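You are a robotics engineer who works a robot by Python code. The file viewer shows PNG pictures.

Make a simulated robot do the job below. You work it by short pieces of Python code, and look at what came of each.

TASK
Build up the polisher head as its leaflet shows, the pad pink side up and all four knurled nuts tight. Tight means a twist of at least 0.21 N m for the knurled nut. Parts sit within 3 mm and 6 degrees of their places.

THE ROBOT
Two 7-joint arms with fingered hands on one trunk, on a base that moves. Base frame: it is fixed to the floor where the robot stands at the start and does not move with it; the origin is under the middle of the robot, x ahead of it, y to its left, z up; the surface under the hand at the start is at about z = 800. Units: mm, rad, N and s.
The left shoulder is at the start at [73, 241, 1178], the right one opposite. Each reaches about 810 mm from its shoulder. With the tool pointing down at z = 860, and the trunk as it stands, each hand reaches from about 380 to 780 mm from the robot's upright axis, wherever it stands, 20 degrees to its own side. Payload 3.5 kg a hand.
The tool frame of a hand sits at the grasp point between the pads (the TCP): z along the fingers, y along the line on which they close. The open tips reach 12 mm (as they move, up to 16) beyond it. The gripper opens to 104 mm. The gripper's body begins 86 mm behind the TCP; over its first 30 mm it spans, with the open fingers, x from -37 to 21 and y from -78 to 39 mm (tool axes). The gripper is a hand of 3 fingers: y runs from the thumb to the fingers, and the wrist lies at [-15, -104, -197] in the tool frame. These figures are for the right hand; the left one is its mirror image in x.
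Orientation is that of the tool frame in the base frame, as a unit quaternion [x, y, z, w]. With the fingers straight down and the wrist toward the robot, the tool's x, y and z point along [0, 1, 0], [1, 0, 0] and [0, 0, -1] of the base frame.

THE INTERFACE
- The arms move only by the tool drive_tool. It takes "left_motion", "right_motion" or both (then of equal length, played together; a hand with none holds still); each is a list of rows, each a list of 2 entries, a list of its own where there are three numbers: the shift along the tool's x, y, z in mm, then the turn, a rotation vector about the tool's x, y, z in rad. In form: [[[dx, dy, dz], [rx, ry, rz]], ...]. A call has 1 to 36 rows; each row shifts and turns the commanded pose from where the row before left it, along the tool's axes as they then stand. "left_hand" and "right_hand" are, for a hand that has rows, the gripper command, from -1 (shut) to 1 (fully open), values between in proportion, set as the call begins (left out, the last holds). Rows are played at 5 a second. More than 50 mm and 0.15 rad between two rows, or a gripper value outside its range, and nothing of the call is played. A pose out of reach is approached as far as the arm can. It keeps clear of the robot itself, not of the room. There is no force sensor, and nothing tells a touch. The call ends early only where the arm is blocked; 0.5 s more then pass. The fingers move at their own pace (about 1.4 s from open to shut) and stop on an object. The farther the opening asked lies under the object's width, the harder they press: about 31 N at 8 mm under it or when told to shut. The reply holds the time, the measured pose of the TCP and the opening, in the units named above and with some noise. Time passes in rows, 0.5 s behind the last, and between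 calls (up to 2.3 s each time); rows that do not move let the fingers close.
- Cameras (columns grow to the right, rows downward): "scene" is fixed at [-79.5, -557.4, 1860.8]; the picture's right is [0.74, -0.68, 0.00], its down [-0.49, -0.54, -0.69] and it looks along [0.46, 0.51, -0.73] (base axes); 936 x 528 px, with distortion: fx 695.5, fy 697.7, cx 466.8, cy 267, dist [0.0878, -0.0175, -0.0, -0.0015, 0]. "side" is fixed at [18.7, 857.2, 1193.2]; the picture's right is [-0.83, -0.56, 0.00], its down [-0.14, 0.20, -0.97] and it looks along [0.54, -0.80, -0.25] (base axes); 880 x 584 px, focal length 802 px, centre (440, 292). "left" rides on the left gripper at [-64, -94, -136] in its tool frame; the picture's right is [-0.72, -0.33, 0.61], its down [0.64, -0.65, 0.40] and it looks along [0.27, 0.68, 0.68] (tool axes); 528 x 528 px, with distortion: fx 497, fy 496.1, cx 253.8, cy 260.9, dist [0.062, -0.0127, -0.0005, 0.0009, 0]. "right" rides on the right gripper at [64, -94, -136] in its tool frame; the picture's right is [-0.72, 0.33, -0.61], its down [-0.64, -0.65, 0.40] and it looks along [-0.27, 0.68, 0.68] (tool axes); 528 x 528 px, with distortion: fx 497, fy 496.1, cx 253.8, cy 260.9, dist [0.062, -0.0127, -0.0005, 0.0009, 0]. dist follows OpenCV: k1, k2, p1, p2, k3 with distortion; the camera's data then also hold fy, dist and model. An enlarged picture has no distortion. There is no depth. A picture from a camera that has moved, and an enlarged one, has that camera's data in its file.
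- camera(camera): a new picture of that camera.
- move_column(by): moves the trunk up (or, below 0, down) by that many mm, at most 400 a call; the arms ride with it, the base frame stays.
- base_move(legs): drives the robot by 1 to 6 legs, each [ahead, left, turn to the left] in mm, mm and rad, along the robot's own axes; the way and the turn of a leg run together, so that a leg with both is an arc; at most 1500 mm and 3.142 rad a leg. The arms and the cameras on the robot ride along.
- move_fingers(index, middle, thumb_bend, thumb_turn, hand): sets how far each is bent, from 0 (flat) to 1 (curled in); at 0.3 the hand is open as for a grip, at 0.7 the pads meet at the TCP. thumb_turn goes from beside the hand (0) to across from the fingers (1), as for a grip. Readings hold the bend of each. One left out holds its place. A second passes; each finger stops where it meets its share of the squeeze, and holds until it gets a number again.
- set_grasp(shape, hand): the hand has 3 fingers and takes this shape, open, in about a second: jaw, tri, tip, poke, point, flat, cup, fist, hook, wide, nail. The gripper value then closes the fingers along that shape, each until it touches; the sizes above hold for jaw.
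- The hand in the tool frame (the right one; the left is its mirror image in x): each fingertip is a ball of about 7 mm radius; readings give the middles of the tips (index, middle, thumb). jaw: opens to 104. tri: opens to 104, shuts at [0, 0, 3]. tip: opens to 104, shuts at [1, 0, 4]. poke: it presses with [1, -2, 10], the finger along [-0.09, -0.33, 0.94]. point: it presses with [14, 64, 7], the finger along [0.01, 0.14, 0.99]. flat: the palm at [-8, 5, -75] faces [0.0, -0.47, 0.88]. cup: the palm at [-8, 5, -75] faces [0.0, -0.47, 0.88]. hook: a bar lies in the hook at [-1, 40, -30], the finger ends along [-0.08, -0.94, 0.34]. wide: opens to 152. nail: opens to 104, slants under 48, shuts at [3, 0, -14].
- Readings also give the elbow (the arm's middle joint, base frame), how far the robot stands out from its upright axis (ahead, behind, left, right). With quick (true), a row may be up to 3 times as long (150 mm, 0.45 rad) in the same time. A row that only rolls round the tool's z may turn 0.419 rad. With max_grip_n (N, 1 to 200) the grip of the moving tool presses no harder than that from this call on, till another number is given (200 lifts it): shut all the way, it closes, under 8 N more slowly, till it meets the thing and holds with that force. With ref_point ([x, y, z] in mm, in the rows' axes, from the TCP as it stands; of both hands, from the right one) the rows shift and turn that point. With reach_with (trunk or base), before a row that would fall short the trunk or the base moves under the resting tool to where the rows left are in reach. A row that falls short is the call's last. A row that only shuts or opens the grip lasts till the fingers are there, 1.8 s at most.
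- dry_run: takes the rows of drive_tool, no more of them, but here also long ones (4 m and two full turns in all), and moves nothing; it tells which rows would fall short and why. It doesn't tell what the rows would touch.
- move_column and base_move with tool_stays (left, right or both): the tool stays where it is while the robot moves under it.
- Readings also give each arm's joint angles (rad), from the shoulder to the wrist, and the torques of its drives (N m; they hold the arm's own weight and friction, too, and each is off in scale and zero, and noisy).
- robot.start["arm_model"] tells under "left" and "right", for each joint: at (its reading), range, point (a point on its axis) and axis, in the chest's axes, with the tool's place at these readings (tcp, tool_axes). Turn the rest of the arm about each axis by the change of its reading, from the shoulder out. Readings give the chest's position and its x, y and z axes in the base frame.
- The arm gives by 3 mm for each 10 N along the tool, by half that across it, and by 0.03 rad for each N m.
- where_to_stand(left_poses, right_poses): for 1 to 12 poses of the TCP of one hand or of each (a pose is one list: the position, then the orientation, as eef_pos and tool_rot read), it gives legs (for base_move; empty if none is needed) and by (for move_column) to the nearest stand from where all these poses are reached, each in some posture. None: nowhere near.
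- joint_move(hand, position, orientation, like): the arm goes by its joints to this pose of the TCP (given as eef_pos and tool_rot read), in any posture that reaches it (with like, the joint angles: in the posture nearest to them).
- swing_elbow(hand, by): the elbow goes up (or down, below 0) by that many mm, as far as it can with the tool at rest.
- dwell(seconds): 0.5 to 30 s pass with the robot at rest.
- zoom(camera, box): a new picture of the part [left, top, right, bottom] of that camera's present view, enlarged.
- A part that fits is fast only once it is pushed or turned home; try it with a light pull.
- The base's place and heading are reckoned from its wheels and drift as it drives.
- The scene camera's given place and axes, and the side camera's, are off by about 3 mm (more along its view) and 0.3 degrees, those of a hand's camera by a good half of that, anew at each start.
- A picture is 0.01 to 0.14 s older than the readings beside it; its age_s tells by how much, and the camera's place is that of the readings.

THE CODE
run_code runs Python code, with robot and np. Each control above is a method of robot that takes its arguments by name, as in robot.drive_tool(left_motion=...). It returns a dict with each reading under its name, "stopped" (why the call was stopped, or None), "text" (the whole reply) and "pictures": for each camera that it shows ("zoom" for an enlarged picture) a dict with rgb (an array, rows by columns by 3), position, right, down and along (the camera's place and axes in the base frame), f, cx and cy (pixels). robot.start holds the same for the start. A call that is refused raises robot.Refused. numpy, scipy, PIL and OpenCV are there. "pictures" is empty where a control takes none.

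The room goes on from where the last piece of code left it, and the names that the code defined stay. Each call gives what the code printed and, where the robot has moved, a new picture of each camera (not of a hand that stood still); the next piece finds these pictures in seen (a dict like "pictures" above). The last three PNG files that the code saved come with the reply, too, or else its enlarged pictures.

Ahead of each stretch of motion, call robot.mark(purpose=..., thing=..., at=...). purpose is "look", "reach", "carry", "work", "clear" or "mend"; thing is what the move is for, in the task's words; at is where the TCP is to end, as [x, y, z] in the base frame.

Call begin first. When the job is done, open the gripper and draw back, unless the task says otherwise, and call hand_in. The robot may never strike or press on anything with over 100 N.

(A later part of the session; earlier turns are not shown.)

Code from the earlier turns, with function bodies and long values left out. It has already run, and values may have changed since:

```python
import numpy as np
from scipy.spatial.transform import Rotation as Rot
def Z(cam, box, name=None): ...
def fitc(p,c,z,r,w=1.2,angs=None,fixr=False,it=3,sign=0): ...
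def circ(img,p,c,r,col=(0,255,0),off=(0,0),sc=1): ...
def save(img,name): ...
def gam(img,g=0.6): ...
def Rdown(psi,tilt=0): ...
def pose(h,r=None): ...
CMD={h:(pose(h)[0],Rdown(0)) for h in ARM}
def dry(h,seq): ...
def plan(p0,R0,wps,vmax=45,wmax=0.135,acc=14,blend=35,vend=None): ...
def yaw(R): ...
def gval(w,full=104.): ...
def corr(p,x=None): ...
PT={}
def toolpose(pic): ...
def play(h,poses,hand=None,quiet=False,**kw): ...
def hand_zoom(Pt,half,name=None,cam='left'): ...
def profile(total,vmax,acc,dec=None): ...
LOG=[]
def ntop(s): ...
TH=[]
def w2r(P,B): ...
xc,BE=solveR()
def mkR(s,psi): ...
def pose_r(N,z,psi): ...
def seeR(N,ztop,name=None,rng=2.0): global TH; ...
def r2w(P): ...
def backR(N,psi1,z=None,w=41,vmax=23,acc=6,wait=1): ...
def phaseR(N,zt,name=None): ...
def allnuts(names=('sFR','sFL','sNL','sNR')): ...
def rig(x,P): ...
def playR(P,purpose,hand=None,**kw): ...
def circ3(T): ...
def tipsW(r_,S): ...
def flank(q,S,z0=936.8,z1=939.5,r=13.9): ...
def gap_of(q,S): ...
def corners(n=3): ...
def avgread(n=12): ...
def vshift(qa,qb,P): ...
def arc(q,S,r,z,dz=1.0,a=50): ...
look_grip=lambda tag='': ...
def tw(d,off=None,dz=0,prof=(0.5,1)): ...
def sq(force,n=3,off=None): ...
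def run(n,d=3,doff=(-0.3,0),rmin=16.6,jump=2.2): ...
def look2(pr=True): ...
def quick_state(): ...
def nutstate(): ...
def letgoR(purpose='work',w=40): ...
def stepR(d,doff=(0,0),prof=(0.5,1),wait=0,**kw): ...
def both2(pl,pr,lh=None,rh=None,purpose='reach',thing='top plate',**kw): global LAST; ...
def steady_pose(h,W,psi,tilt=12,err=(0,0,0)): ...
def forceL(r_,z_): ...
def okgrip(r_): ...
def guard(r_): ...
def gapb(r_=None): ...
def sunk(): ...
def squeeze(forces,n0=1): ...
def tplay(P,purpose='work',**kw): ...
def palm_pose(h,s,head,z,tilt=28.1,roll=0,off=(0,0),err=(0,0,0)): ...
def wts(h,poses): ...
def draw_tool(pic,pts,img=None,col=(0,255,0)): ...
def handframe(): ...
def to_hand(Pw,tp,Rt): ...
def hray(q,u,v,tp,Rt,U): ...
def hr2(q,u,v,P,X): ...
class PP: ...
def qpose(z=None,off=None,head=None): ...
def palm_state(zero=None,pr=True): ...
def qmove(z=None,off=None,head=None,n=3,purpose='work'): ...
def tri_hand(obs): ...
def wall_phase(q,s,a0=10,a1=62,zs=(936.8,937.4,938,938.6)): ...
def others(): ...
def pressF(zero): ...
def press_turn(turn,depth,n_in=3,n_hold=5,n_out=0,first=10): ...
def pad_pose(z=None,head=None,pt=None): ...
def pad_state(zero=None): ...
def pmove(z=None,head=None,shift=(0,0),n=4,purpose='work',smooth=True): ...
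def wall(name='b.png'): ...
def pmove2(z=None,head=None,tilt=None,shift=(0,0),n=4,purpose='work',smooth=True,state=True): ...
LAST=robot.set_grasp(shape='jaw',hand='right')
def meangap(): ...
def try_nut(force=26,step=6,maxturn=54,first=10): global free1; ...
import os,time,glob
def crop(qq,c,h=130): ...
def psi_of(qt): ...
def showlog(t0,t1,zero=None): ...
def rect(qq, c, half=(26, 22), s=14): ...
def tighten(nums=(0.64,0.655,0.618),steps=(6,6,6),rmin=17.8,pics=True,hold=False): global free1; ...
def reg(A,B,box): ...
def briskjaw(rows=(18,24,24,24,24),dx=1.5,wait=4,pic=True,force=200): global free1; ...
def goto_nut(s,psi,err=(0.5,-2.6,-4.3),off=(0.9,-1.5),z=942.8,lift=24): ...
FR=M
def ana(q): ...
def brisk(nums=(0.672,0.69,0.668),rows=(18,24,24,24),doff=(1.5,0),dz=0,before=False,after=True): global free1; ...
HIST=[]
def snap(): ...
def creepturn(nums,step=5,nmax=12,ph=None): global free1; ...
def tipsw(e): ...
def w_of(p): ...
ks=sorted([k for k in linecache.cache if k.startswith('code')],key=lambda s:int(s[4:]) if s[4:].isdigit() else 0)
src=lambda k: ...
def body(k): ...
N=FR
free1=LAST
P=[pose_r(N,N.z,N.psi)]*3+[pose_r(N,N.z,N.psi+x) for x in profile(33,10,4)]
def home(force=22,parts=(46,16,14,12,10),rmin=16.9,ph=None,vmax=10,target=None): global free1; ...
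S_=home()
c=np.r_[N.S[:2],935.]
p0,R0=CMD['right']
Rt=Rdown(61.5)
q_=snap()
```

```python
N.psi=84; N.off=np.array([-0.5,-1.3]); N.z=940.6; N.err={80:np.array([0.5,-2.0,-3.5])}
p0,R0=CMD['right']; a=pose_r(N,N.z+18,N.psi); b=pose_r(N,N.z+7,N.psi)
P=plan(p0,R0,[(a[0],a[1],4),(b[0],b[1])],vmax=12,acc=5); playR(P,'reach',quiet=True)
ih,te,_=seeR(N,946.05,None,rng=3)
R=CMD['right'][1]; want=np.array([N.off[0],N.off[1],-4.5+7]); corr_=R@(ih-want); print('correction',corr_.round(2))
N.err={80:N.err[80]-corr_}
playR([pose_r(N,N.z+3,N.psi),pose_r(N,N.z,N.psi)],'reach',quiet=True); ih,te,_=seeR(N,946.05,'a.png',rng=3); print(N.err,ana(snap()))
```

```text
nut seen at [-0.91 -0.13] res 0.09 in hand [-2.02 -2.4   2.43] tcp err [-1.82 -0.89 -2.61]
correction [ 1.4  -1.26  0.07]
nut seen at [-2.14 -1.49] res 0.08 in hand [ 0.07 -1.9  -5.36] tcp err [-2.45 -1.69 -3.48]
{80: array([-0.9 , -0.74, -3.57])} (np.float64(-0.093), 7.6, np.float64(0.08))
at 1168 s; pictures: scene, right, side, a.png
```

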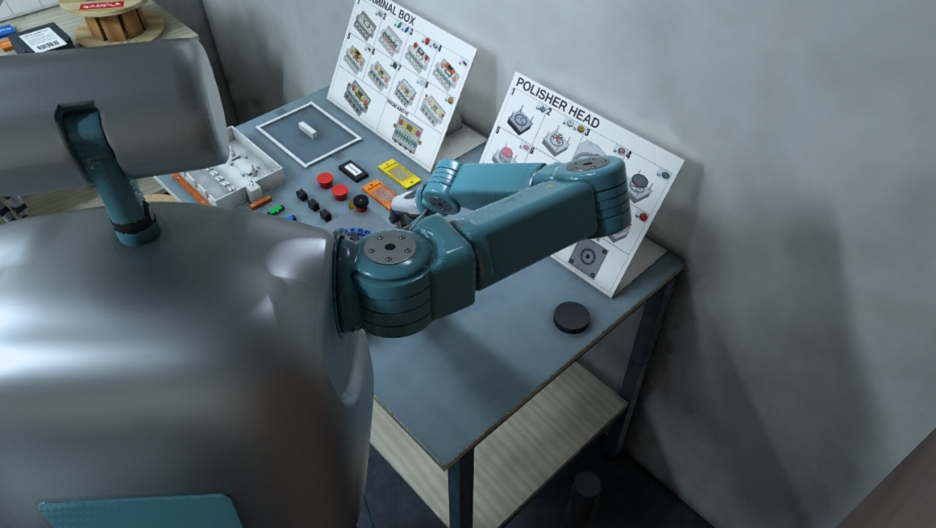

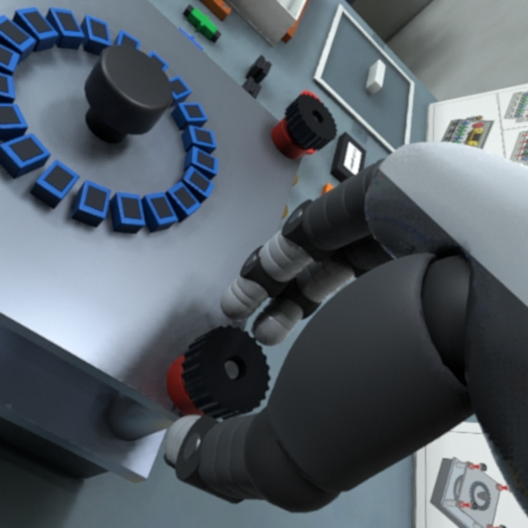

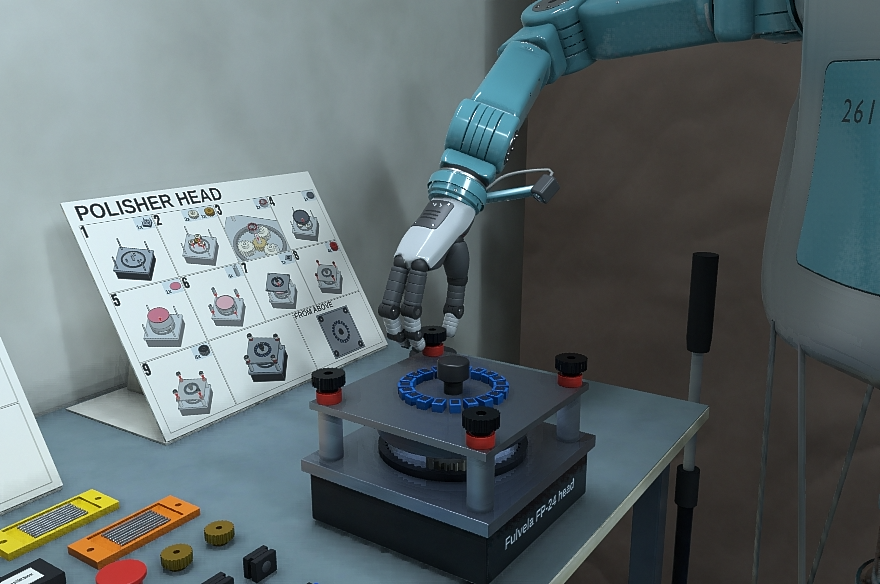

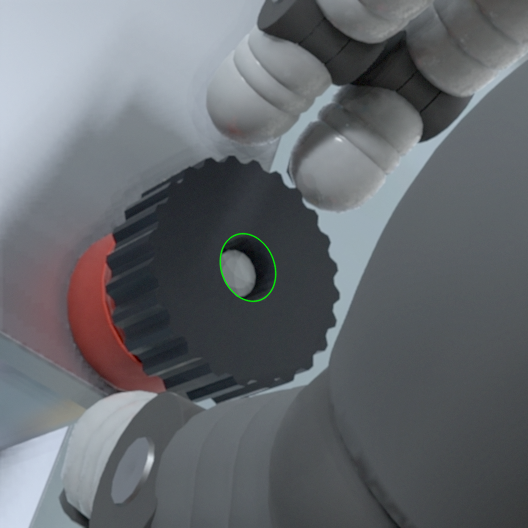

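```python
def ratchet(w=9,rows=(14,25,25,25),doff=(0,0),dz=-1.5,back=True,pic=True,force=200):
    global free1
    free1=LAST; o0=N.off.copy(); P=[]; t=0; psi0=N.psi; S_={}
    for i,d in enumerate(rows):
        t+=d; k=min(1,(i+1)/2); N.off=o0+np.array(doff)*k; P.append(pose_r(N,N.z+dz*k,N.psi-t))
    playR(P,'work',hand=gval(w),max_grip_n=force,quiet=True,quick=True); N.psi-=t; N.turned+=t; w_,c_,r_=quick_state()
    if pic: S_['held']=snap()
    N.off=o0; z=pose('right')[0][2]-CMD['right'][0][2]
    if w_[2]>16: print('rode up')
    playR([CMD['right'],pose_r(N,N.z,N.psi)],'work',hand=gval(40),quiet=True); S_['released']=snap()
    print('      ',{k:tuple(float(x) for x in ana(v)) for k,v in S_.items()}); HIST.append((N.name,LAST['clock'],S_))
    if back:
        playR([pose_r(N,N.z,N.psi+x) for x in profile(psi0-N.psi,23,9)],'work',quiet=True); N.psi=psi0
    return S_
S_=ratchet(back=False); save(gam(S_['held']['rgb'],.7),'a.png')
```

```text
1171.3 psi -5 [0.69, 0.67, 0.64] [[4.5, 10.1, 3.8], [-10.5, 11.9, 4.1], [-2.9, -15.6, 2.7]] w 11.3 | F [-5.3  0.4  2. ] Mz 0.17 circle [-4.5 -1.2] 14.5
       {'held': (-0.172, 5.3, 0.02), 'released': (-0.1, 4.3, 0.1)}
at 1174 s; pictures: scene, right, side, a.png
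```

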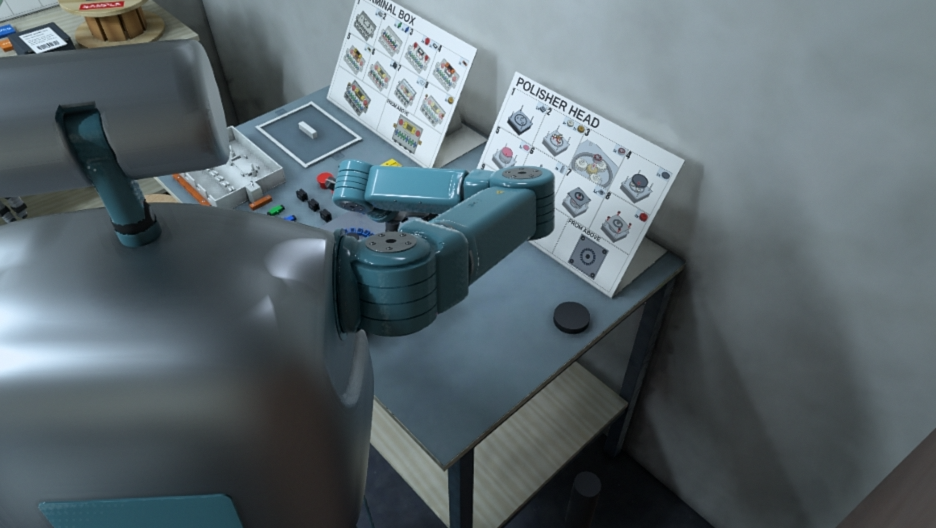

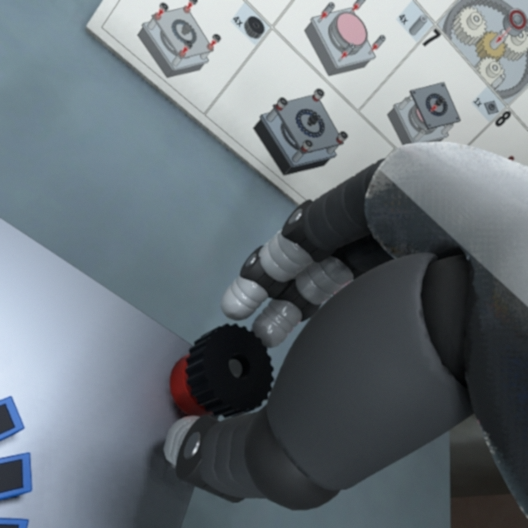

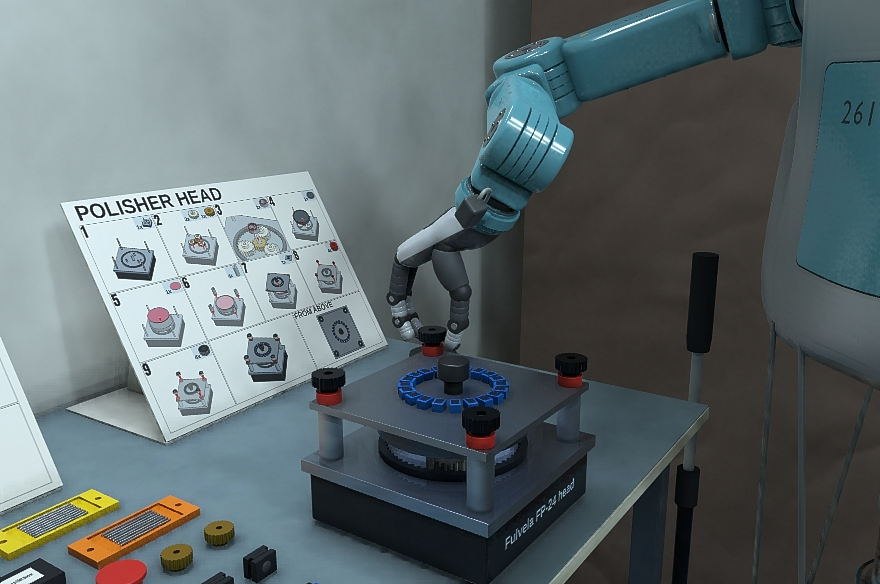

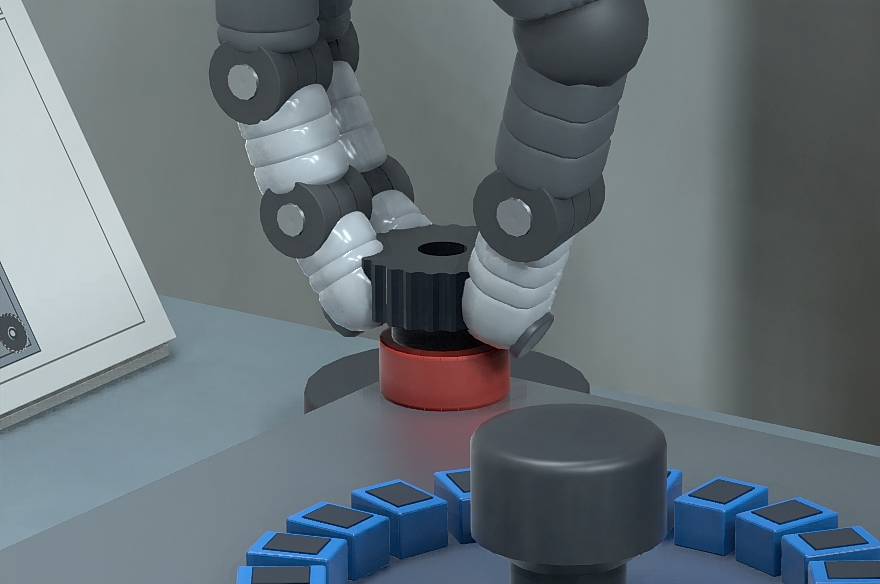

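```python
N.off=np.array([0.3,-1.3])
for i in range(3):
    playR([pose_r(N,N.z,N.psi+x) for x in profile(84-N.psi,23,9)],'work',quiet=True); N.psi=84
    S_=ratchet(back=False,pic=False,doff=(0.7,0))
    if LOG[-2]['right_fingertips'][2][1]>-10: break
```

```text
1178.9 psi -5 [0.71, 0.63, 0.63] [[9.3, 6.6, 1.8], [-9.8, 15.1, 4.7], [-1.3, -13.5, 2.5]] w 11.3 | F [-11.7   3.1   3.2] Mz 0.38 circle [-4.6  1.1] 15.0
       {'released': (-0.086, 0.6, 0.07)}
1184.0 psi -5 [0.65, 0.71, 0.64] [[6.9, 14.2, 3.7], [-10.0, 6.7, 0.8], [-8.0, -10.7, 0.5]] w 14.0 | F [5.  3.4 5.6] Mz -0.02 circle [ 3.3 -0.6] 15.2
       {'released': (-0.088, 2.1, 0.08)}
1188.9 psi -5 [0.64, 0.7, 0.64] [[5.3, 15.2, 3.9], [-12.2, 10.0, 1.2], [-9.6, -10.2, -0.5]] w 13.7 | F [4.9 5.3 8.9] Mz 0.01 circle [-0.1  1.3] 14.9
       {'released': (-0.081, 9.0, 0.08)}
at 1191 s; pictures: scene, side, 4512_zoom.png, 4519_zoom.png, 4526_zoom.png
```

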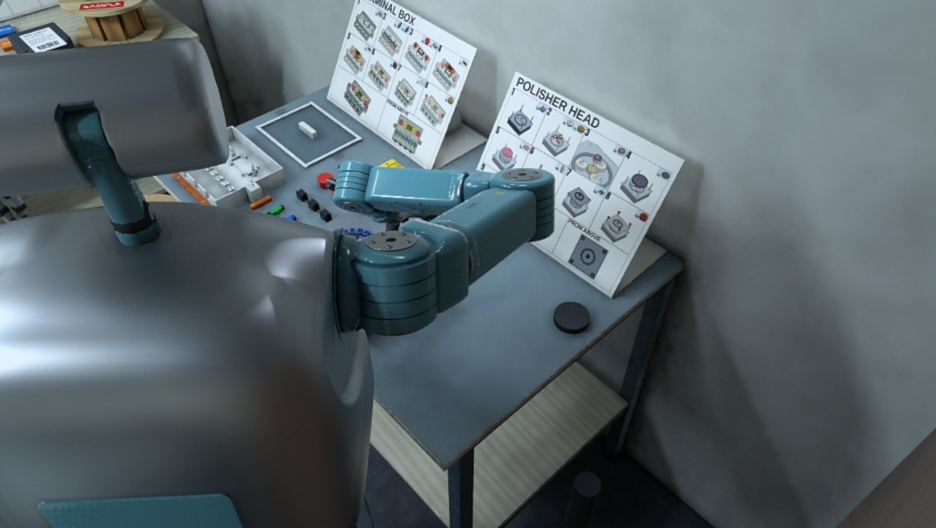

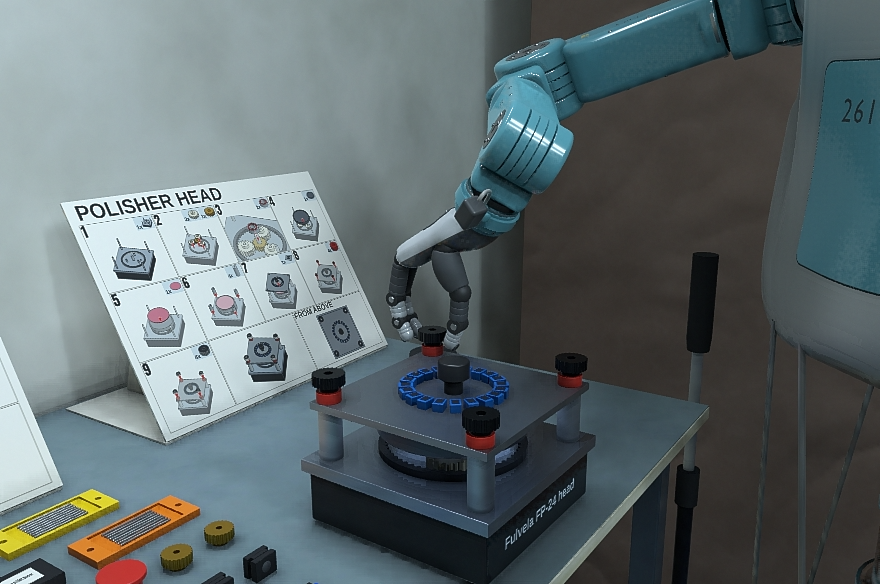

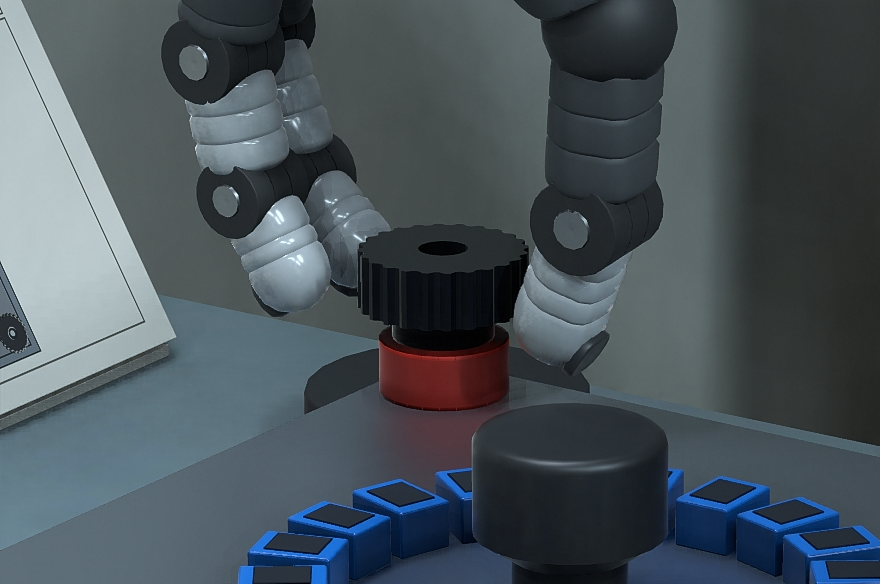

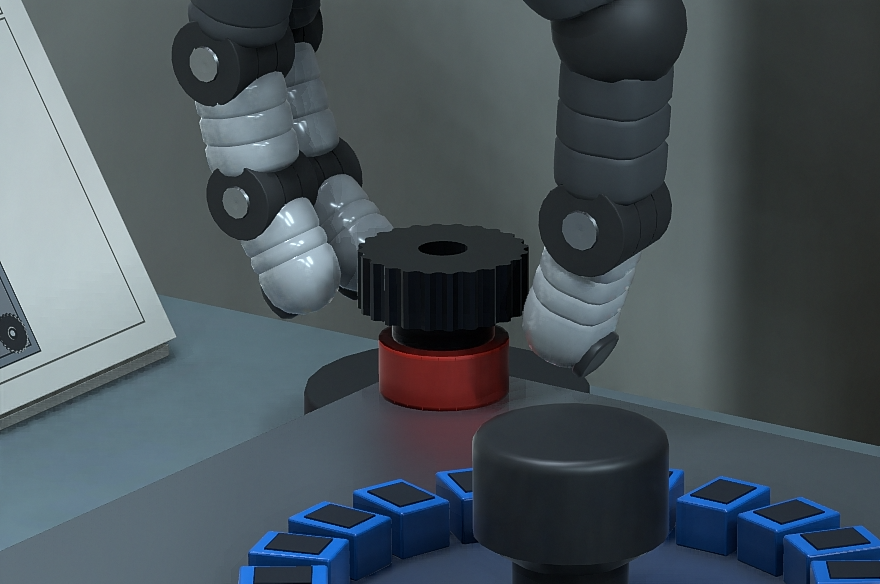

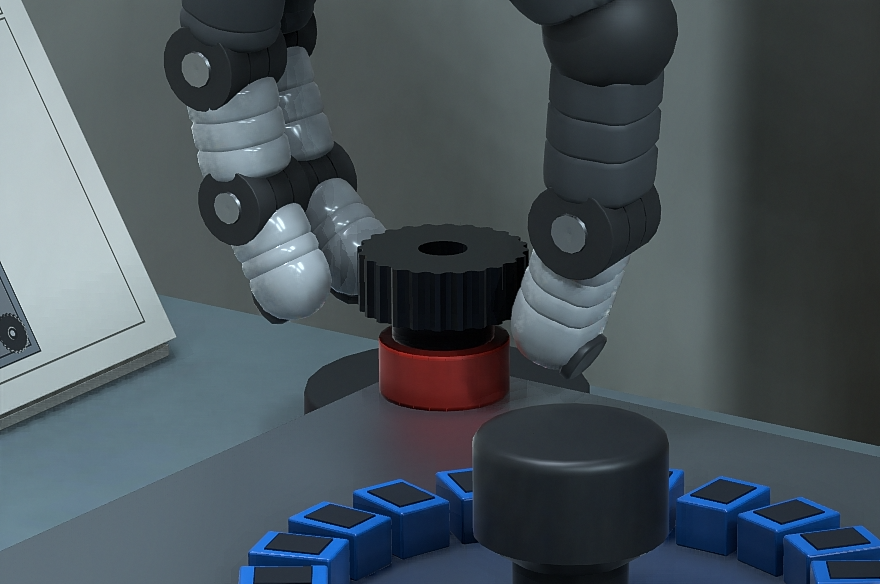

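```python
N.off=np.array([-1.0,-1.3]); N.z=942.0
for w in (17,15):
    playR([pose_r(N,N.z,N.psi+x) for x in profile(84-N.psi,23,9)],'work',quiet=True); N.psi=84
    S_=ratchet(w=w,back=False,pic=True,dz=-0.5)
save(np.vstack([gam(HIST[i][2]['held']['rgb'][130:420],.7) for i in (-2,-1)]),'a.png')
```

```text
1196.3 psi -5 [0.65, 0.62, 0.62] [[6.9, 14.1, 4.2], [-11.4, 16.9, 4.2], [0.7, -18.1, 3.5]] w 19.9 | F [-3.7 -0.8  7.6] Mz 0.10 circle [-4.7 -0.4] 18.5
       {'held': (-0.123, 7.9, 0.01), 'released': (-0.083, 9.7, 0.08)}
1201.6 psi -5 [0.7, 0.64, 0.62] [[6.6, 8.8, 1.7], [-10.5, 15.7, 4.0], [-1.3, -14.7, 1.6]] w 18.1 | F [-9.4 -0.8 12.7] Mz 0.12 circle [-6.8  0.2] 15.9
       {'held': (-0.121, 9.3, 0.08), 'released': (-0.081, 8.7, 0.05)}
at 1204 s; pictures: scene, right, side, a.png
```

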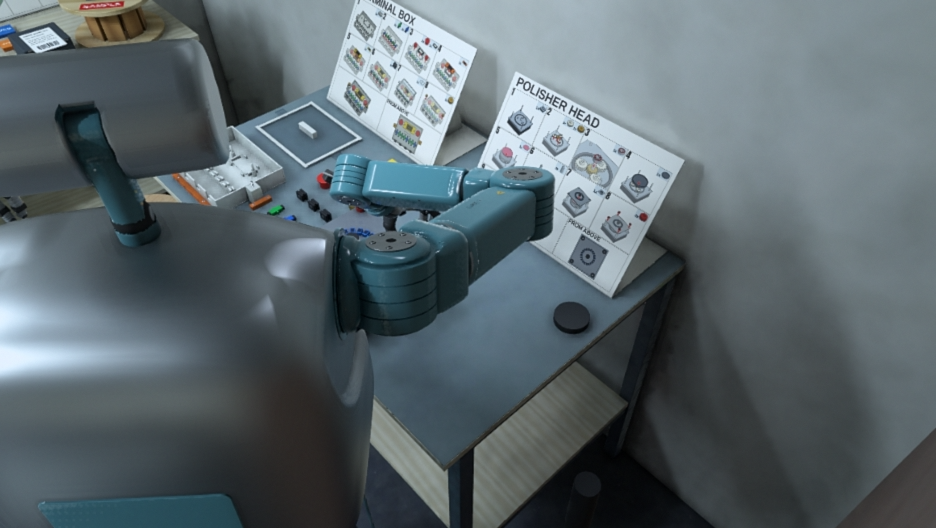

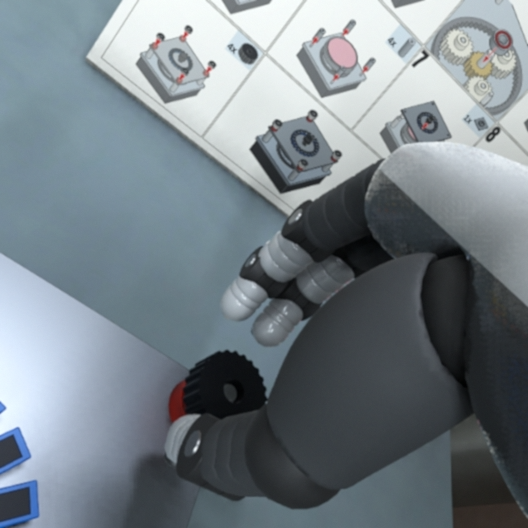

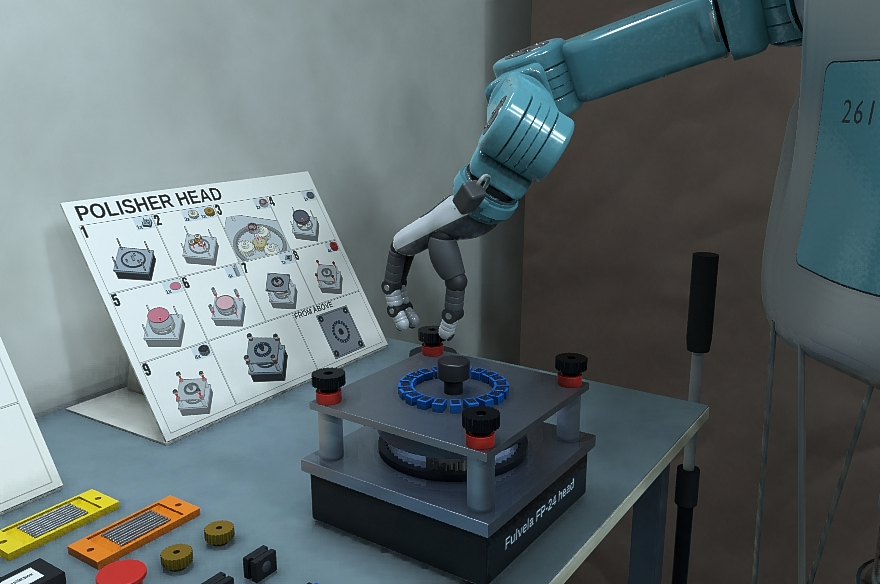

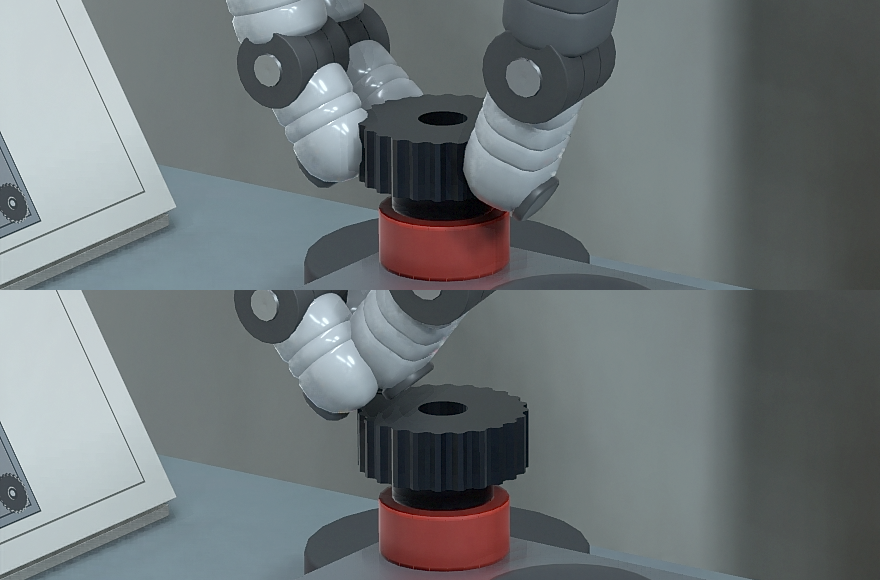

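```python
showlog(1194,1205); print(pose('right')[0]-CMD['right'][0]); save(gam(snap()['rgb'][60:420],.7),'a.png')
```

```text
1194.9 ps84 None w 39.5 [0.54, 0.55, 0.54, 1.0] [[6.0, 27.3, 3.8], [-10.8, 27.8, 4.3], [-0.3, -27.5, 2.4]] d [0.6 0.5 2.2] rv [ 2.  4. -9.] F [0. 0. 0.] Mz 0.00
1196.3 ps-5 -0.67 w 19.9 [0.65, 0.62, 0.62, 1.0] [[6.9, 14.1, 4.2], [-11.4, 16.9, 4.2], [0.7, -18.1, 3.5]] d [ 3.  -0.8 -1. ] rv [-3.  3. -9.] F [-4. -1.  8.] Mz 0.10
1198.0 ps-5 -0.23 w 39.1 [0.55, 0.54, 0.55, 1.0] [[6.5, 27.5, 4.7], [-10.7, 26.8, 4.1], [0.4, -29.0, 3.0]] d [-0.1 -1.6  2.6] rv [  1.  -4. -12.] F [1. 1. 1.] Mz -0.10
1200.2 ps84 None w 39.2 [0.55, 0.54, 0.55, 1.0] [[6.5, 27.5, 4.7], [-10.7, 26.8, 4.1], [0.4, -29.0, 3.0]] d [ 1.2 -2.   1. ] rv [ 4.  4. -9.] F [-0.  1.  2.] Mz 0.06
1201.6 ps-5 -0.71 w 18.1 [0.7, 0.64, 0.62, 1.0] [[6.6, 8.8, 1.7], [-10.5, 15.7, 4.0], [-1.3, -14.7, 1.6]] d [ 4.4 -1.4 -4.4] rv [-3. 19. -9.] F [-9. -0. 14.] Mz 0.16
1203.6 ps-5 -0.23 w 39.2 [0.55, 0.55, 0.55, 1.0] [[6.3, 27.2, 5.1], [-10.9, 27.1, 3.9], [0.1, -27.7, 2.8]] d [ 6.5 -0.5 -8.6] rv [-6. 24. -4.] F [1. 1. 1.] Mz -0.08
[0.09 6.5  8.63]
at 1206 s; pictures: a.png
```

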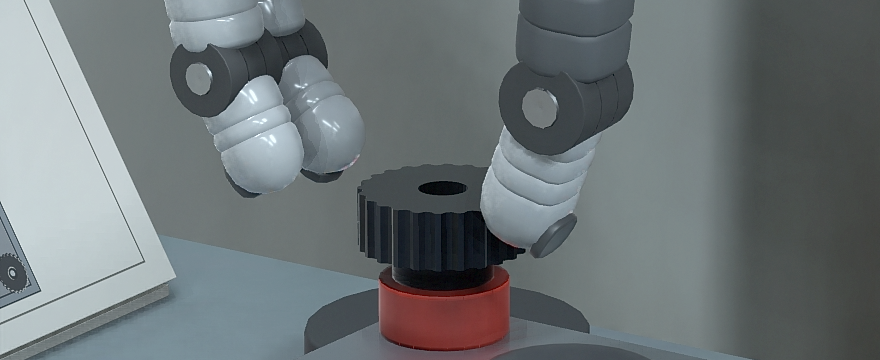

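```python
for e in LOG:
    if 530<e['clock']<550 or 820<e['clock']<850: print(e['clock'],'R',e['right_eef_pos'],e['right_elbow'],round(yaw(Rot.from_quat(e['right_tool_rot']).as_matrix())),'L',e['left_eef_pos'],round(yaw(Rot.from_quat(e['left_tool_rot']).as_matrix())),e['robot x, y, heading'][2])
print(CMD['left'][0],yaw(CMD['left'][1]))
for s_ in ('sFR','sFL','sNL','sNR'):
    Sr=w2r(ntop(s_),BE)[:2]; out=[]
    for ps in (-120,-80,-40,0,40,80,120):
        r=robot.where_to_stand(left_poses=[[Sr[0],Sr[1],945.]+list(Rot.from_matrix(Rdown(ps)).as_quat())]); out.append((ps,'ok' if r.get('legs')==[] and abs(r.get('by') or 0)<1 else 'no'))
    print(s_,out)
```

```text
531.4 R [468.0, -379.2, 1134.2] [131.8, -529.3, 1252.4] 0 L [319.8, 191.7, 947.8] 76 0.003
544.6 R [318.2, 194.2, 985.7] [426.6, 90.4, 1292.6] -52 L [-98.8, 597.6, 1113.5] -71 0.86
545.8 R [318.6, 198.1, 948.0] [423.0, 95.1, 1262.4] -52 L [-98.8, 597.7, 1113.3] -71 0.86
824.5 R [307.6, 198.2, 943.8] [509.5, -74.6, 1280.7] 100 L [-61.3, 570.6, 1108.8] -71 0.86
827.0 R [314.1, 199.6, 943.2] [511.8, -75.1, 1282.5] 100 L [-60.5, 571.0, 1109.1] -71 0.86
841.9 R [314.5, 199.3, 946.1] [503.6, -60.5, 1237.7] 70 L [-60.4, 571.0, 1109.1] -71 0.86
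847.8 R [317.0, 198.8, 946.7] [505.7, -63.9, 1239.5] 70 L [-60.0, 570.9, 1109.1] -71 0.86
[ -60.  570. 1110.] -70.77412191577544
sFR [(-120, 'no'), (-80, 'no'), (-40, 'no'), (0, 'no'), (40, 'no'), (80, 'no'), (120, 'no')]
sFL [(-120, 'no'), (-80, 'no'), (-40, 'no'), (0, 'no'), (40, 'no'), (80, 'no'), (120, 'no')]
sNL [(-120, 'no'), (-80, 'no'), (-40, 'no'), (0, 'ok'), (40, 'ok'), (80, 'ok'), (120, 'no')]
sNR [(-120, 'no'), (-80, 'no'), (-40, 'ok'), (0, 'ok'), (40, 'ok'), (80, 'no'), (120, 'no')]
at 1210 s; pictures: scene, side
```

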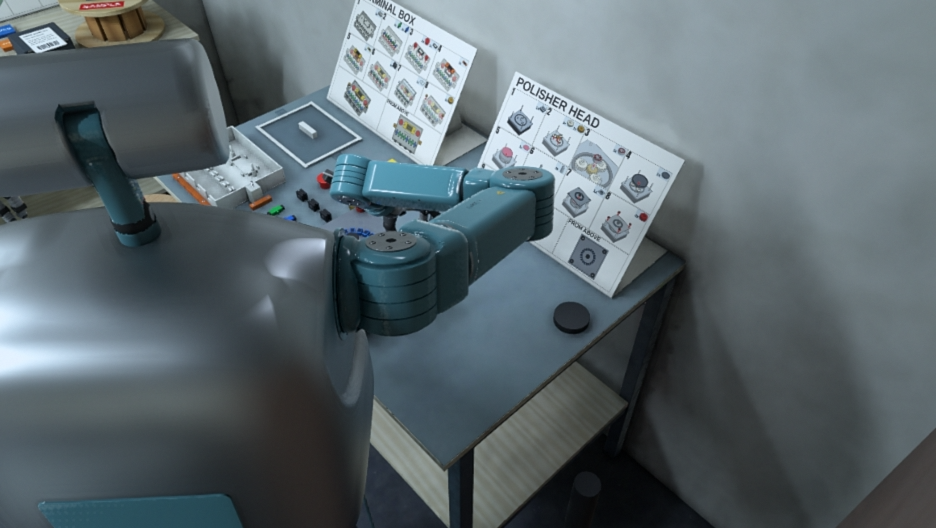

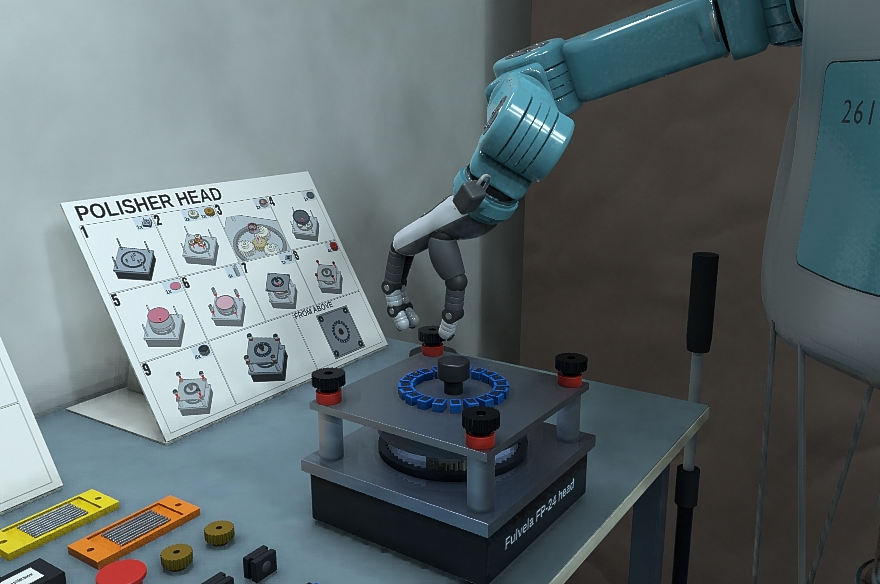

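```python
CMD['right']=pose('right'); p0,R0=CMD['right']
tgt=np.array([560.,60.,1120.]); Rt=Rdown(35)
P=plan(p0,R0,[(p0+[0,0,45],Rdown(0),20),(tgt,Rt)],vmax=40,acc=10)
t=dry('right',P)['text']; print(len(P),t[:200])
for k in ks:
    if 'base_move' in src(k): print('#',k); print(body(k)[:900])
```

```text
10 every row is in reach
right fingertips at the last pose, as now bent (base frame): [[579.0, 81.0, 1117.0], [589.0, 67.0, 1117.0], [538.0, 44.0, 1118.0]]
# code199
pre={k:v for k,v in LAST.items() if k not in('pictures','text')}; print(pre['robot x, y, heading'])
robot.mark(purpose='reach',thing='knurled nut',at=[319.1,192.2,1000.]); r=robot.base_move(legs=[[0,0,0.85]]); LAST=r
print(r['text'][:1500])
at 1212 s; pictures: scene, side
```

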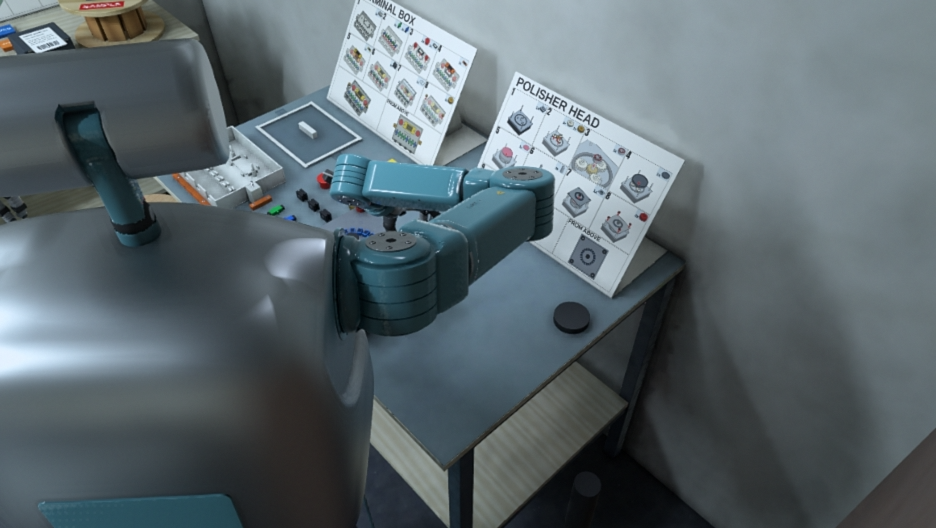

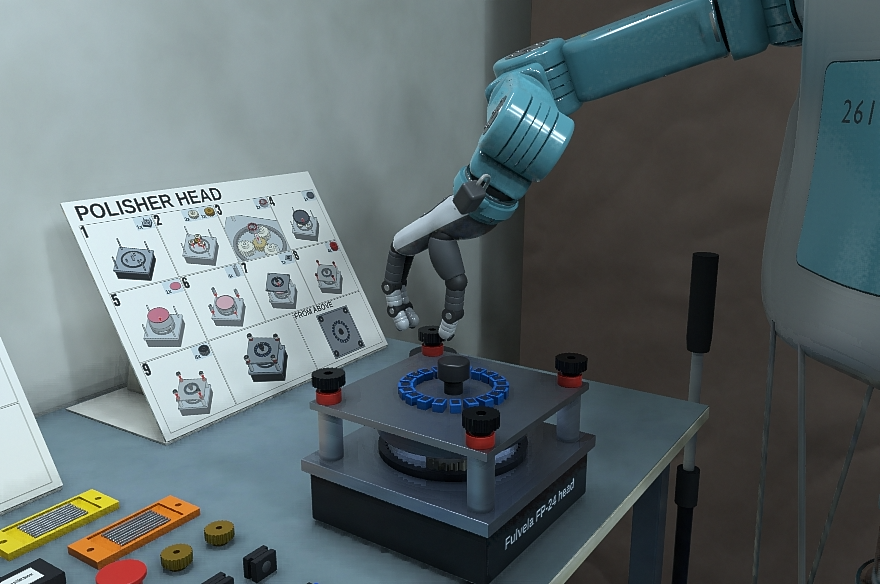

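```python
tgt=np.array([580.,95.,1130.]); Rt=Rdown(45)
P=plan(p0,R0,[(p0+[0,0,45],Rdown(0),20),(tgt,Rt)],vmax=40,acc=10)
playR(P,'clear',quiet=True); print(LAST['right_eef_pos'],LAST['right_elbow'],LAST['stands out'])
robot.mark(purpose='reach',thing='knurled nut',at=[477.8,191.6,1000.]); r=robot.base_move(legs=[[0,0,-0.855]]); LAST=r
print(r['stopped'],r['robot x, y, heading'],r['left_eef_pos'],r['right_eef_pos'],r['left_joint angles'])
CMD['left']=pose('left'); CMD['right']=pose('right'); print(yaw(CMD['left'][1]))
```

```text
[581.8, 95.2, 1132.6] [482.8, -262.9, 1292.8] [514.0, 240.0, 577.0, 602.0]
None [1.0, -0.8, -0.008] [397.2, 412.6, 1108.3] [447.2, -383.2, 1132.5] [1.998, 1.18, -2.032, 1.36, 2.323, -1.717, -1.936]
-120.60111513254797
at 1219 s; pictures: scene, right, left, side
```

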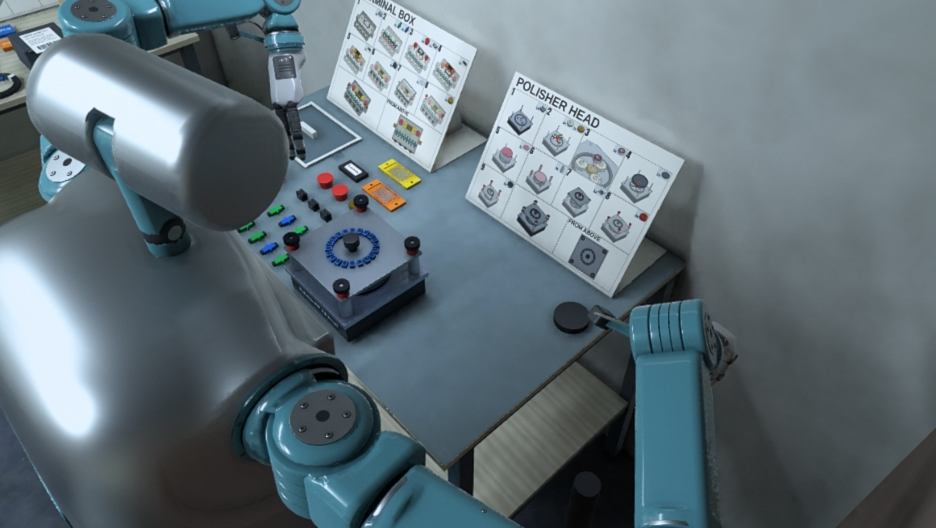

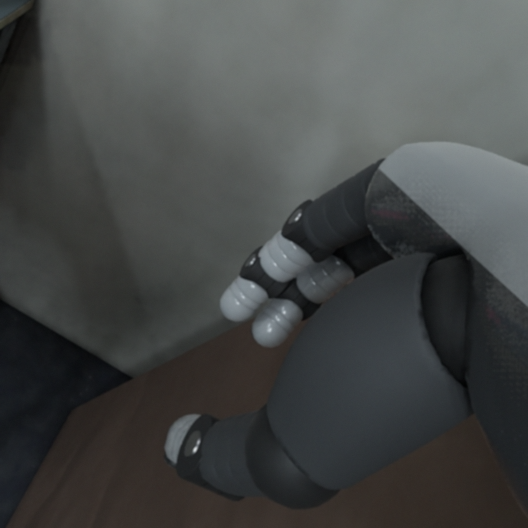

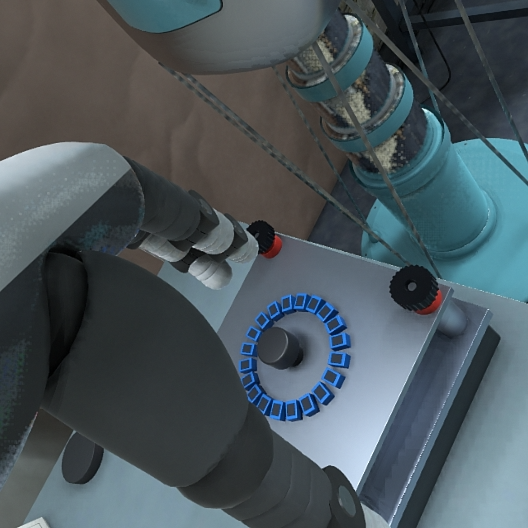

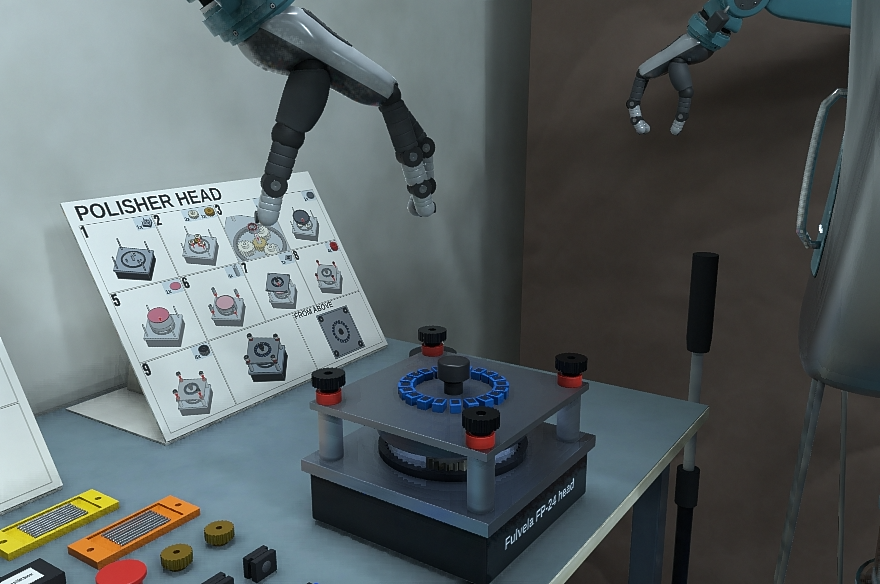

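```python
Z('side',[150,300,400,466],'a.png')
a=allnuts()
def seeL(s,ztop=946.05,guess=None,rng=3,name=None):
    global TH; TH=[]; c=np.r_[(PT[s][:2] if guess is None else guess),ztop]; raw=hand_zoom(c,34,None,'left'); q=corr(raw); tp,R=toolpose(raw); best=None
    for dx in np.arange(-rng,rng+.1,1.0):
        for dy in np.arange(-rng,rng+.1,1.0):
            cc,rr,res=fitc(q,c+[dx,dy,0],ztop,4.35,w=0.9,fixr=True,it=2)
            if best is None or res<best[1]: best=(cc,res)
    cc,res=best; ih=R.T@(cc-tp); print('seen off',(cc-np.r_[PT[s][:2],ztop])[:2].round(2),'res',round(res,2),'in hand',ih.round(2),'tcp err',(tp-CMD['left'][0]).round(2))
    if name: img=gam(q['rgb'],.6).copy(); circ(img,q,cc,4.35); save(img,name)
    return ih,cc,tp,R
o=seeL('sNL',rng=6,name='b.png')
```

```text
1219.0 {'sFR': (np.float64(-0.093), (9.3, 0.082)), 'sFL': (np.float64(-0.006), (6.6, 0.154)), 'sNL': (np.float64(-0.055), (14.5, 0.167)), 'sNR': (np.float64(-0.145), (10.1, 0.136))}
seen off [-0.59  1.67] res 0.04 in hand [-38.36  91.74 161.88] tcp err [0.54 0.66 0.23]
at 1225 s; pictures: a.png, b.png
```

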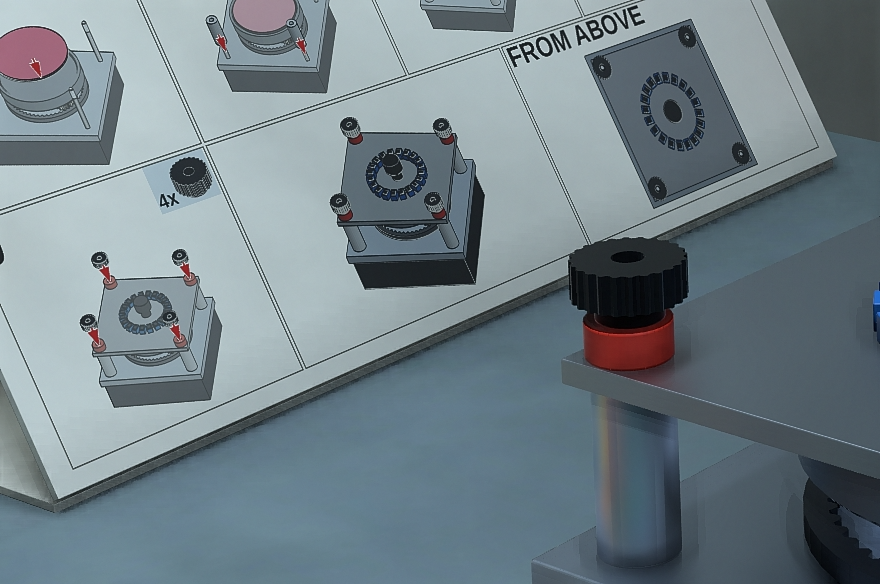

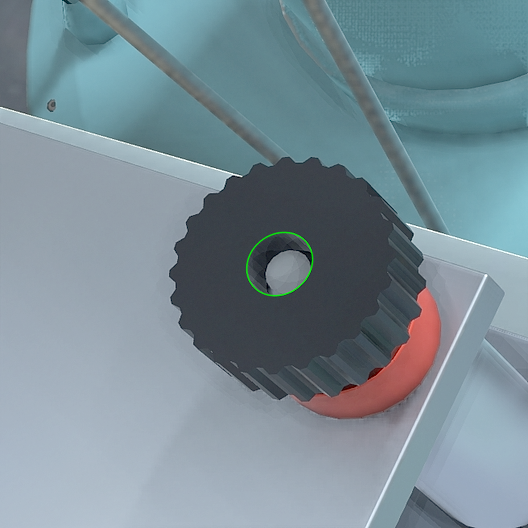

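```python
BE=np.array([-0.6,1.7,0.]); 
def mkL(s,psi):
    M=mkR(s,psi); M.off=np.array([2.0,-0.6]); M.err={psi:np.zeros(3)}; M.z=943.6; return M
def playL(P,purpose,hand=None,**kw):
    d=dry('left',P)['text']
    if 'short' in d: print(d); raise RuntimeError('short')
    robot.mark(purpose=purpose,thing='knurled nut',at=r2w(P[-1][0]).tolist()); return play('left',P,hand,quiet=True,**kw)
def inhandL(N,name=None):
    ih,cc,tp,R=seeL(N.name,guess=N.Sr,name=name); seen_=R.T@np.r_[cc[:2]-N.Sr,0]; d=np.array([0.43,0.64]); ez=-(seen_[:2]@d)/(1+d@d)
    ih2=ih+ez*np.r_[d,1]; print('   in hand (blended)',ih2.round(2)); return ih2
N=LF=mkL('sFR',42); p0,R0=CMD['left']; a=pose_r(N,N.z+45,N.psi); b=pose_r(N,N.z+13,N.psi)
P=plan(p0,R0,[((p0+a[0])/2+[0,0,10],Rdown(-40),40),(a[0],a[1],15),(b[0],b[1])],vmax=35,acc=9); print(len(P))
print(dry('left',P+[pose_r(N,N.z,x) for x in range(42,-60,-8)])['text'][:160])
playL(P,'reach',hand=gval(40),max_grip_n=200); ih=inhandL(N,'a.png'); print(LAST['left_joint angles'])
```

```text
25
Traceback (most recent call last):
  File "code415", line 13, in <module>
    print(dry('left',P+[pose_r(N,N.z,x) for x in range(42,-60,-8)])['text'][:160])
          ~~~^^^^^^^^^^^^^^^^^^^^^^^^^^^^^^^^^^^^^^^^^^^^^^^^^^^^^^
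  File "code15", line 14, in dry
    r=robot.dry_run(**{h+'_motion':rows}); return r
Refused: the rows must be a list of 1 to 36 entries
at 1225 s; pictures: none, as the robot has not moved
```

```python
print(dry('left',P+[pose_r(N,N.z,x) for x in range(42,-60,-20)])['text'][:160])
playL(P,'reach',hand=gval(40),max_grip_n=200); ih=inhandL(N,'a.png'); print(LAST['left_joint angles'])
```

```text
every row is in reach
left fingertips at the last pose, as now bent (base frame): [[502.0, 140.0, 941.0], [517.0, 148.0, 940.0], [444.0, 242.0, 942.0]]
seen off [-0.05 -0.26] res 0.04 in hand [-0.62 -3.01 11.11] tcp err [0.5  1.59 0.56]
   in hand (blended) [-0.25 -2.45 12.  ]
[1.587, 0.578, -1.977, 1.895, 0.838, -1.548, 2.229]
at 1232 s; pictures: scene, left, side, a.png
```

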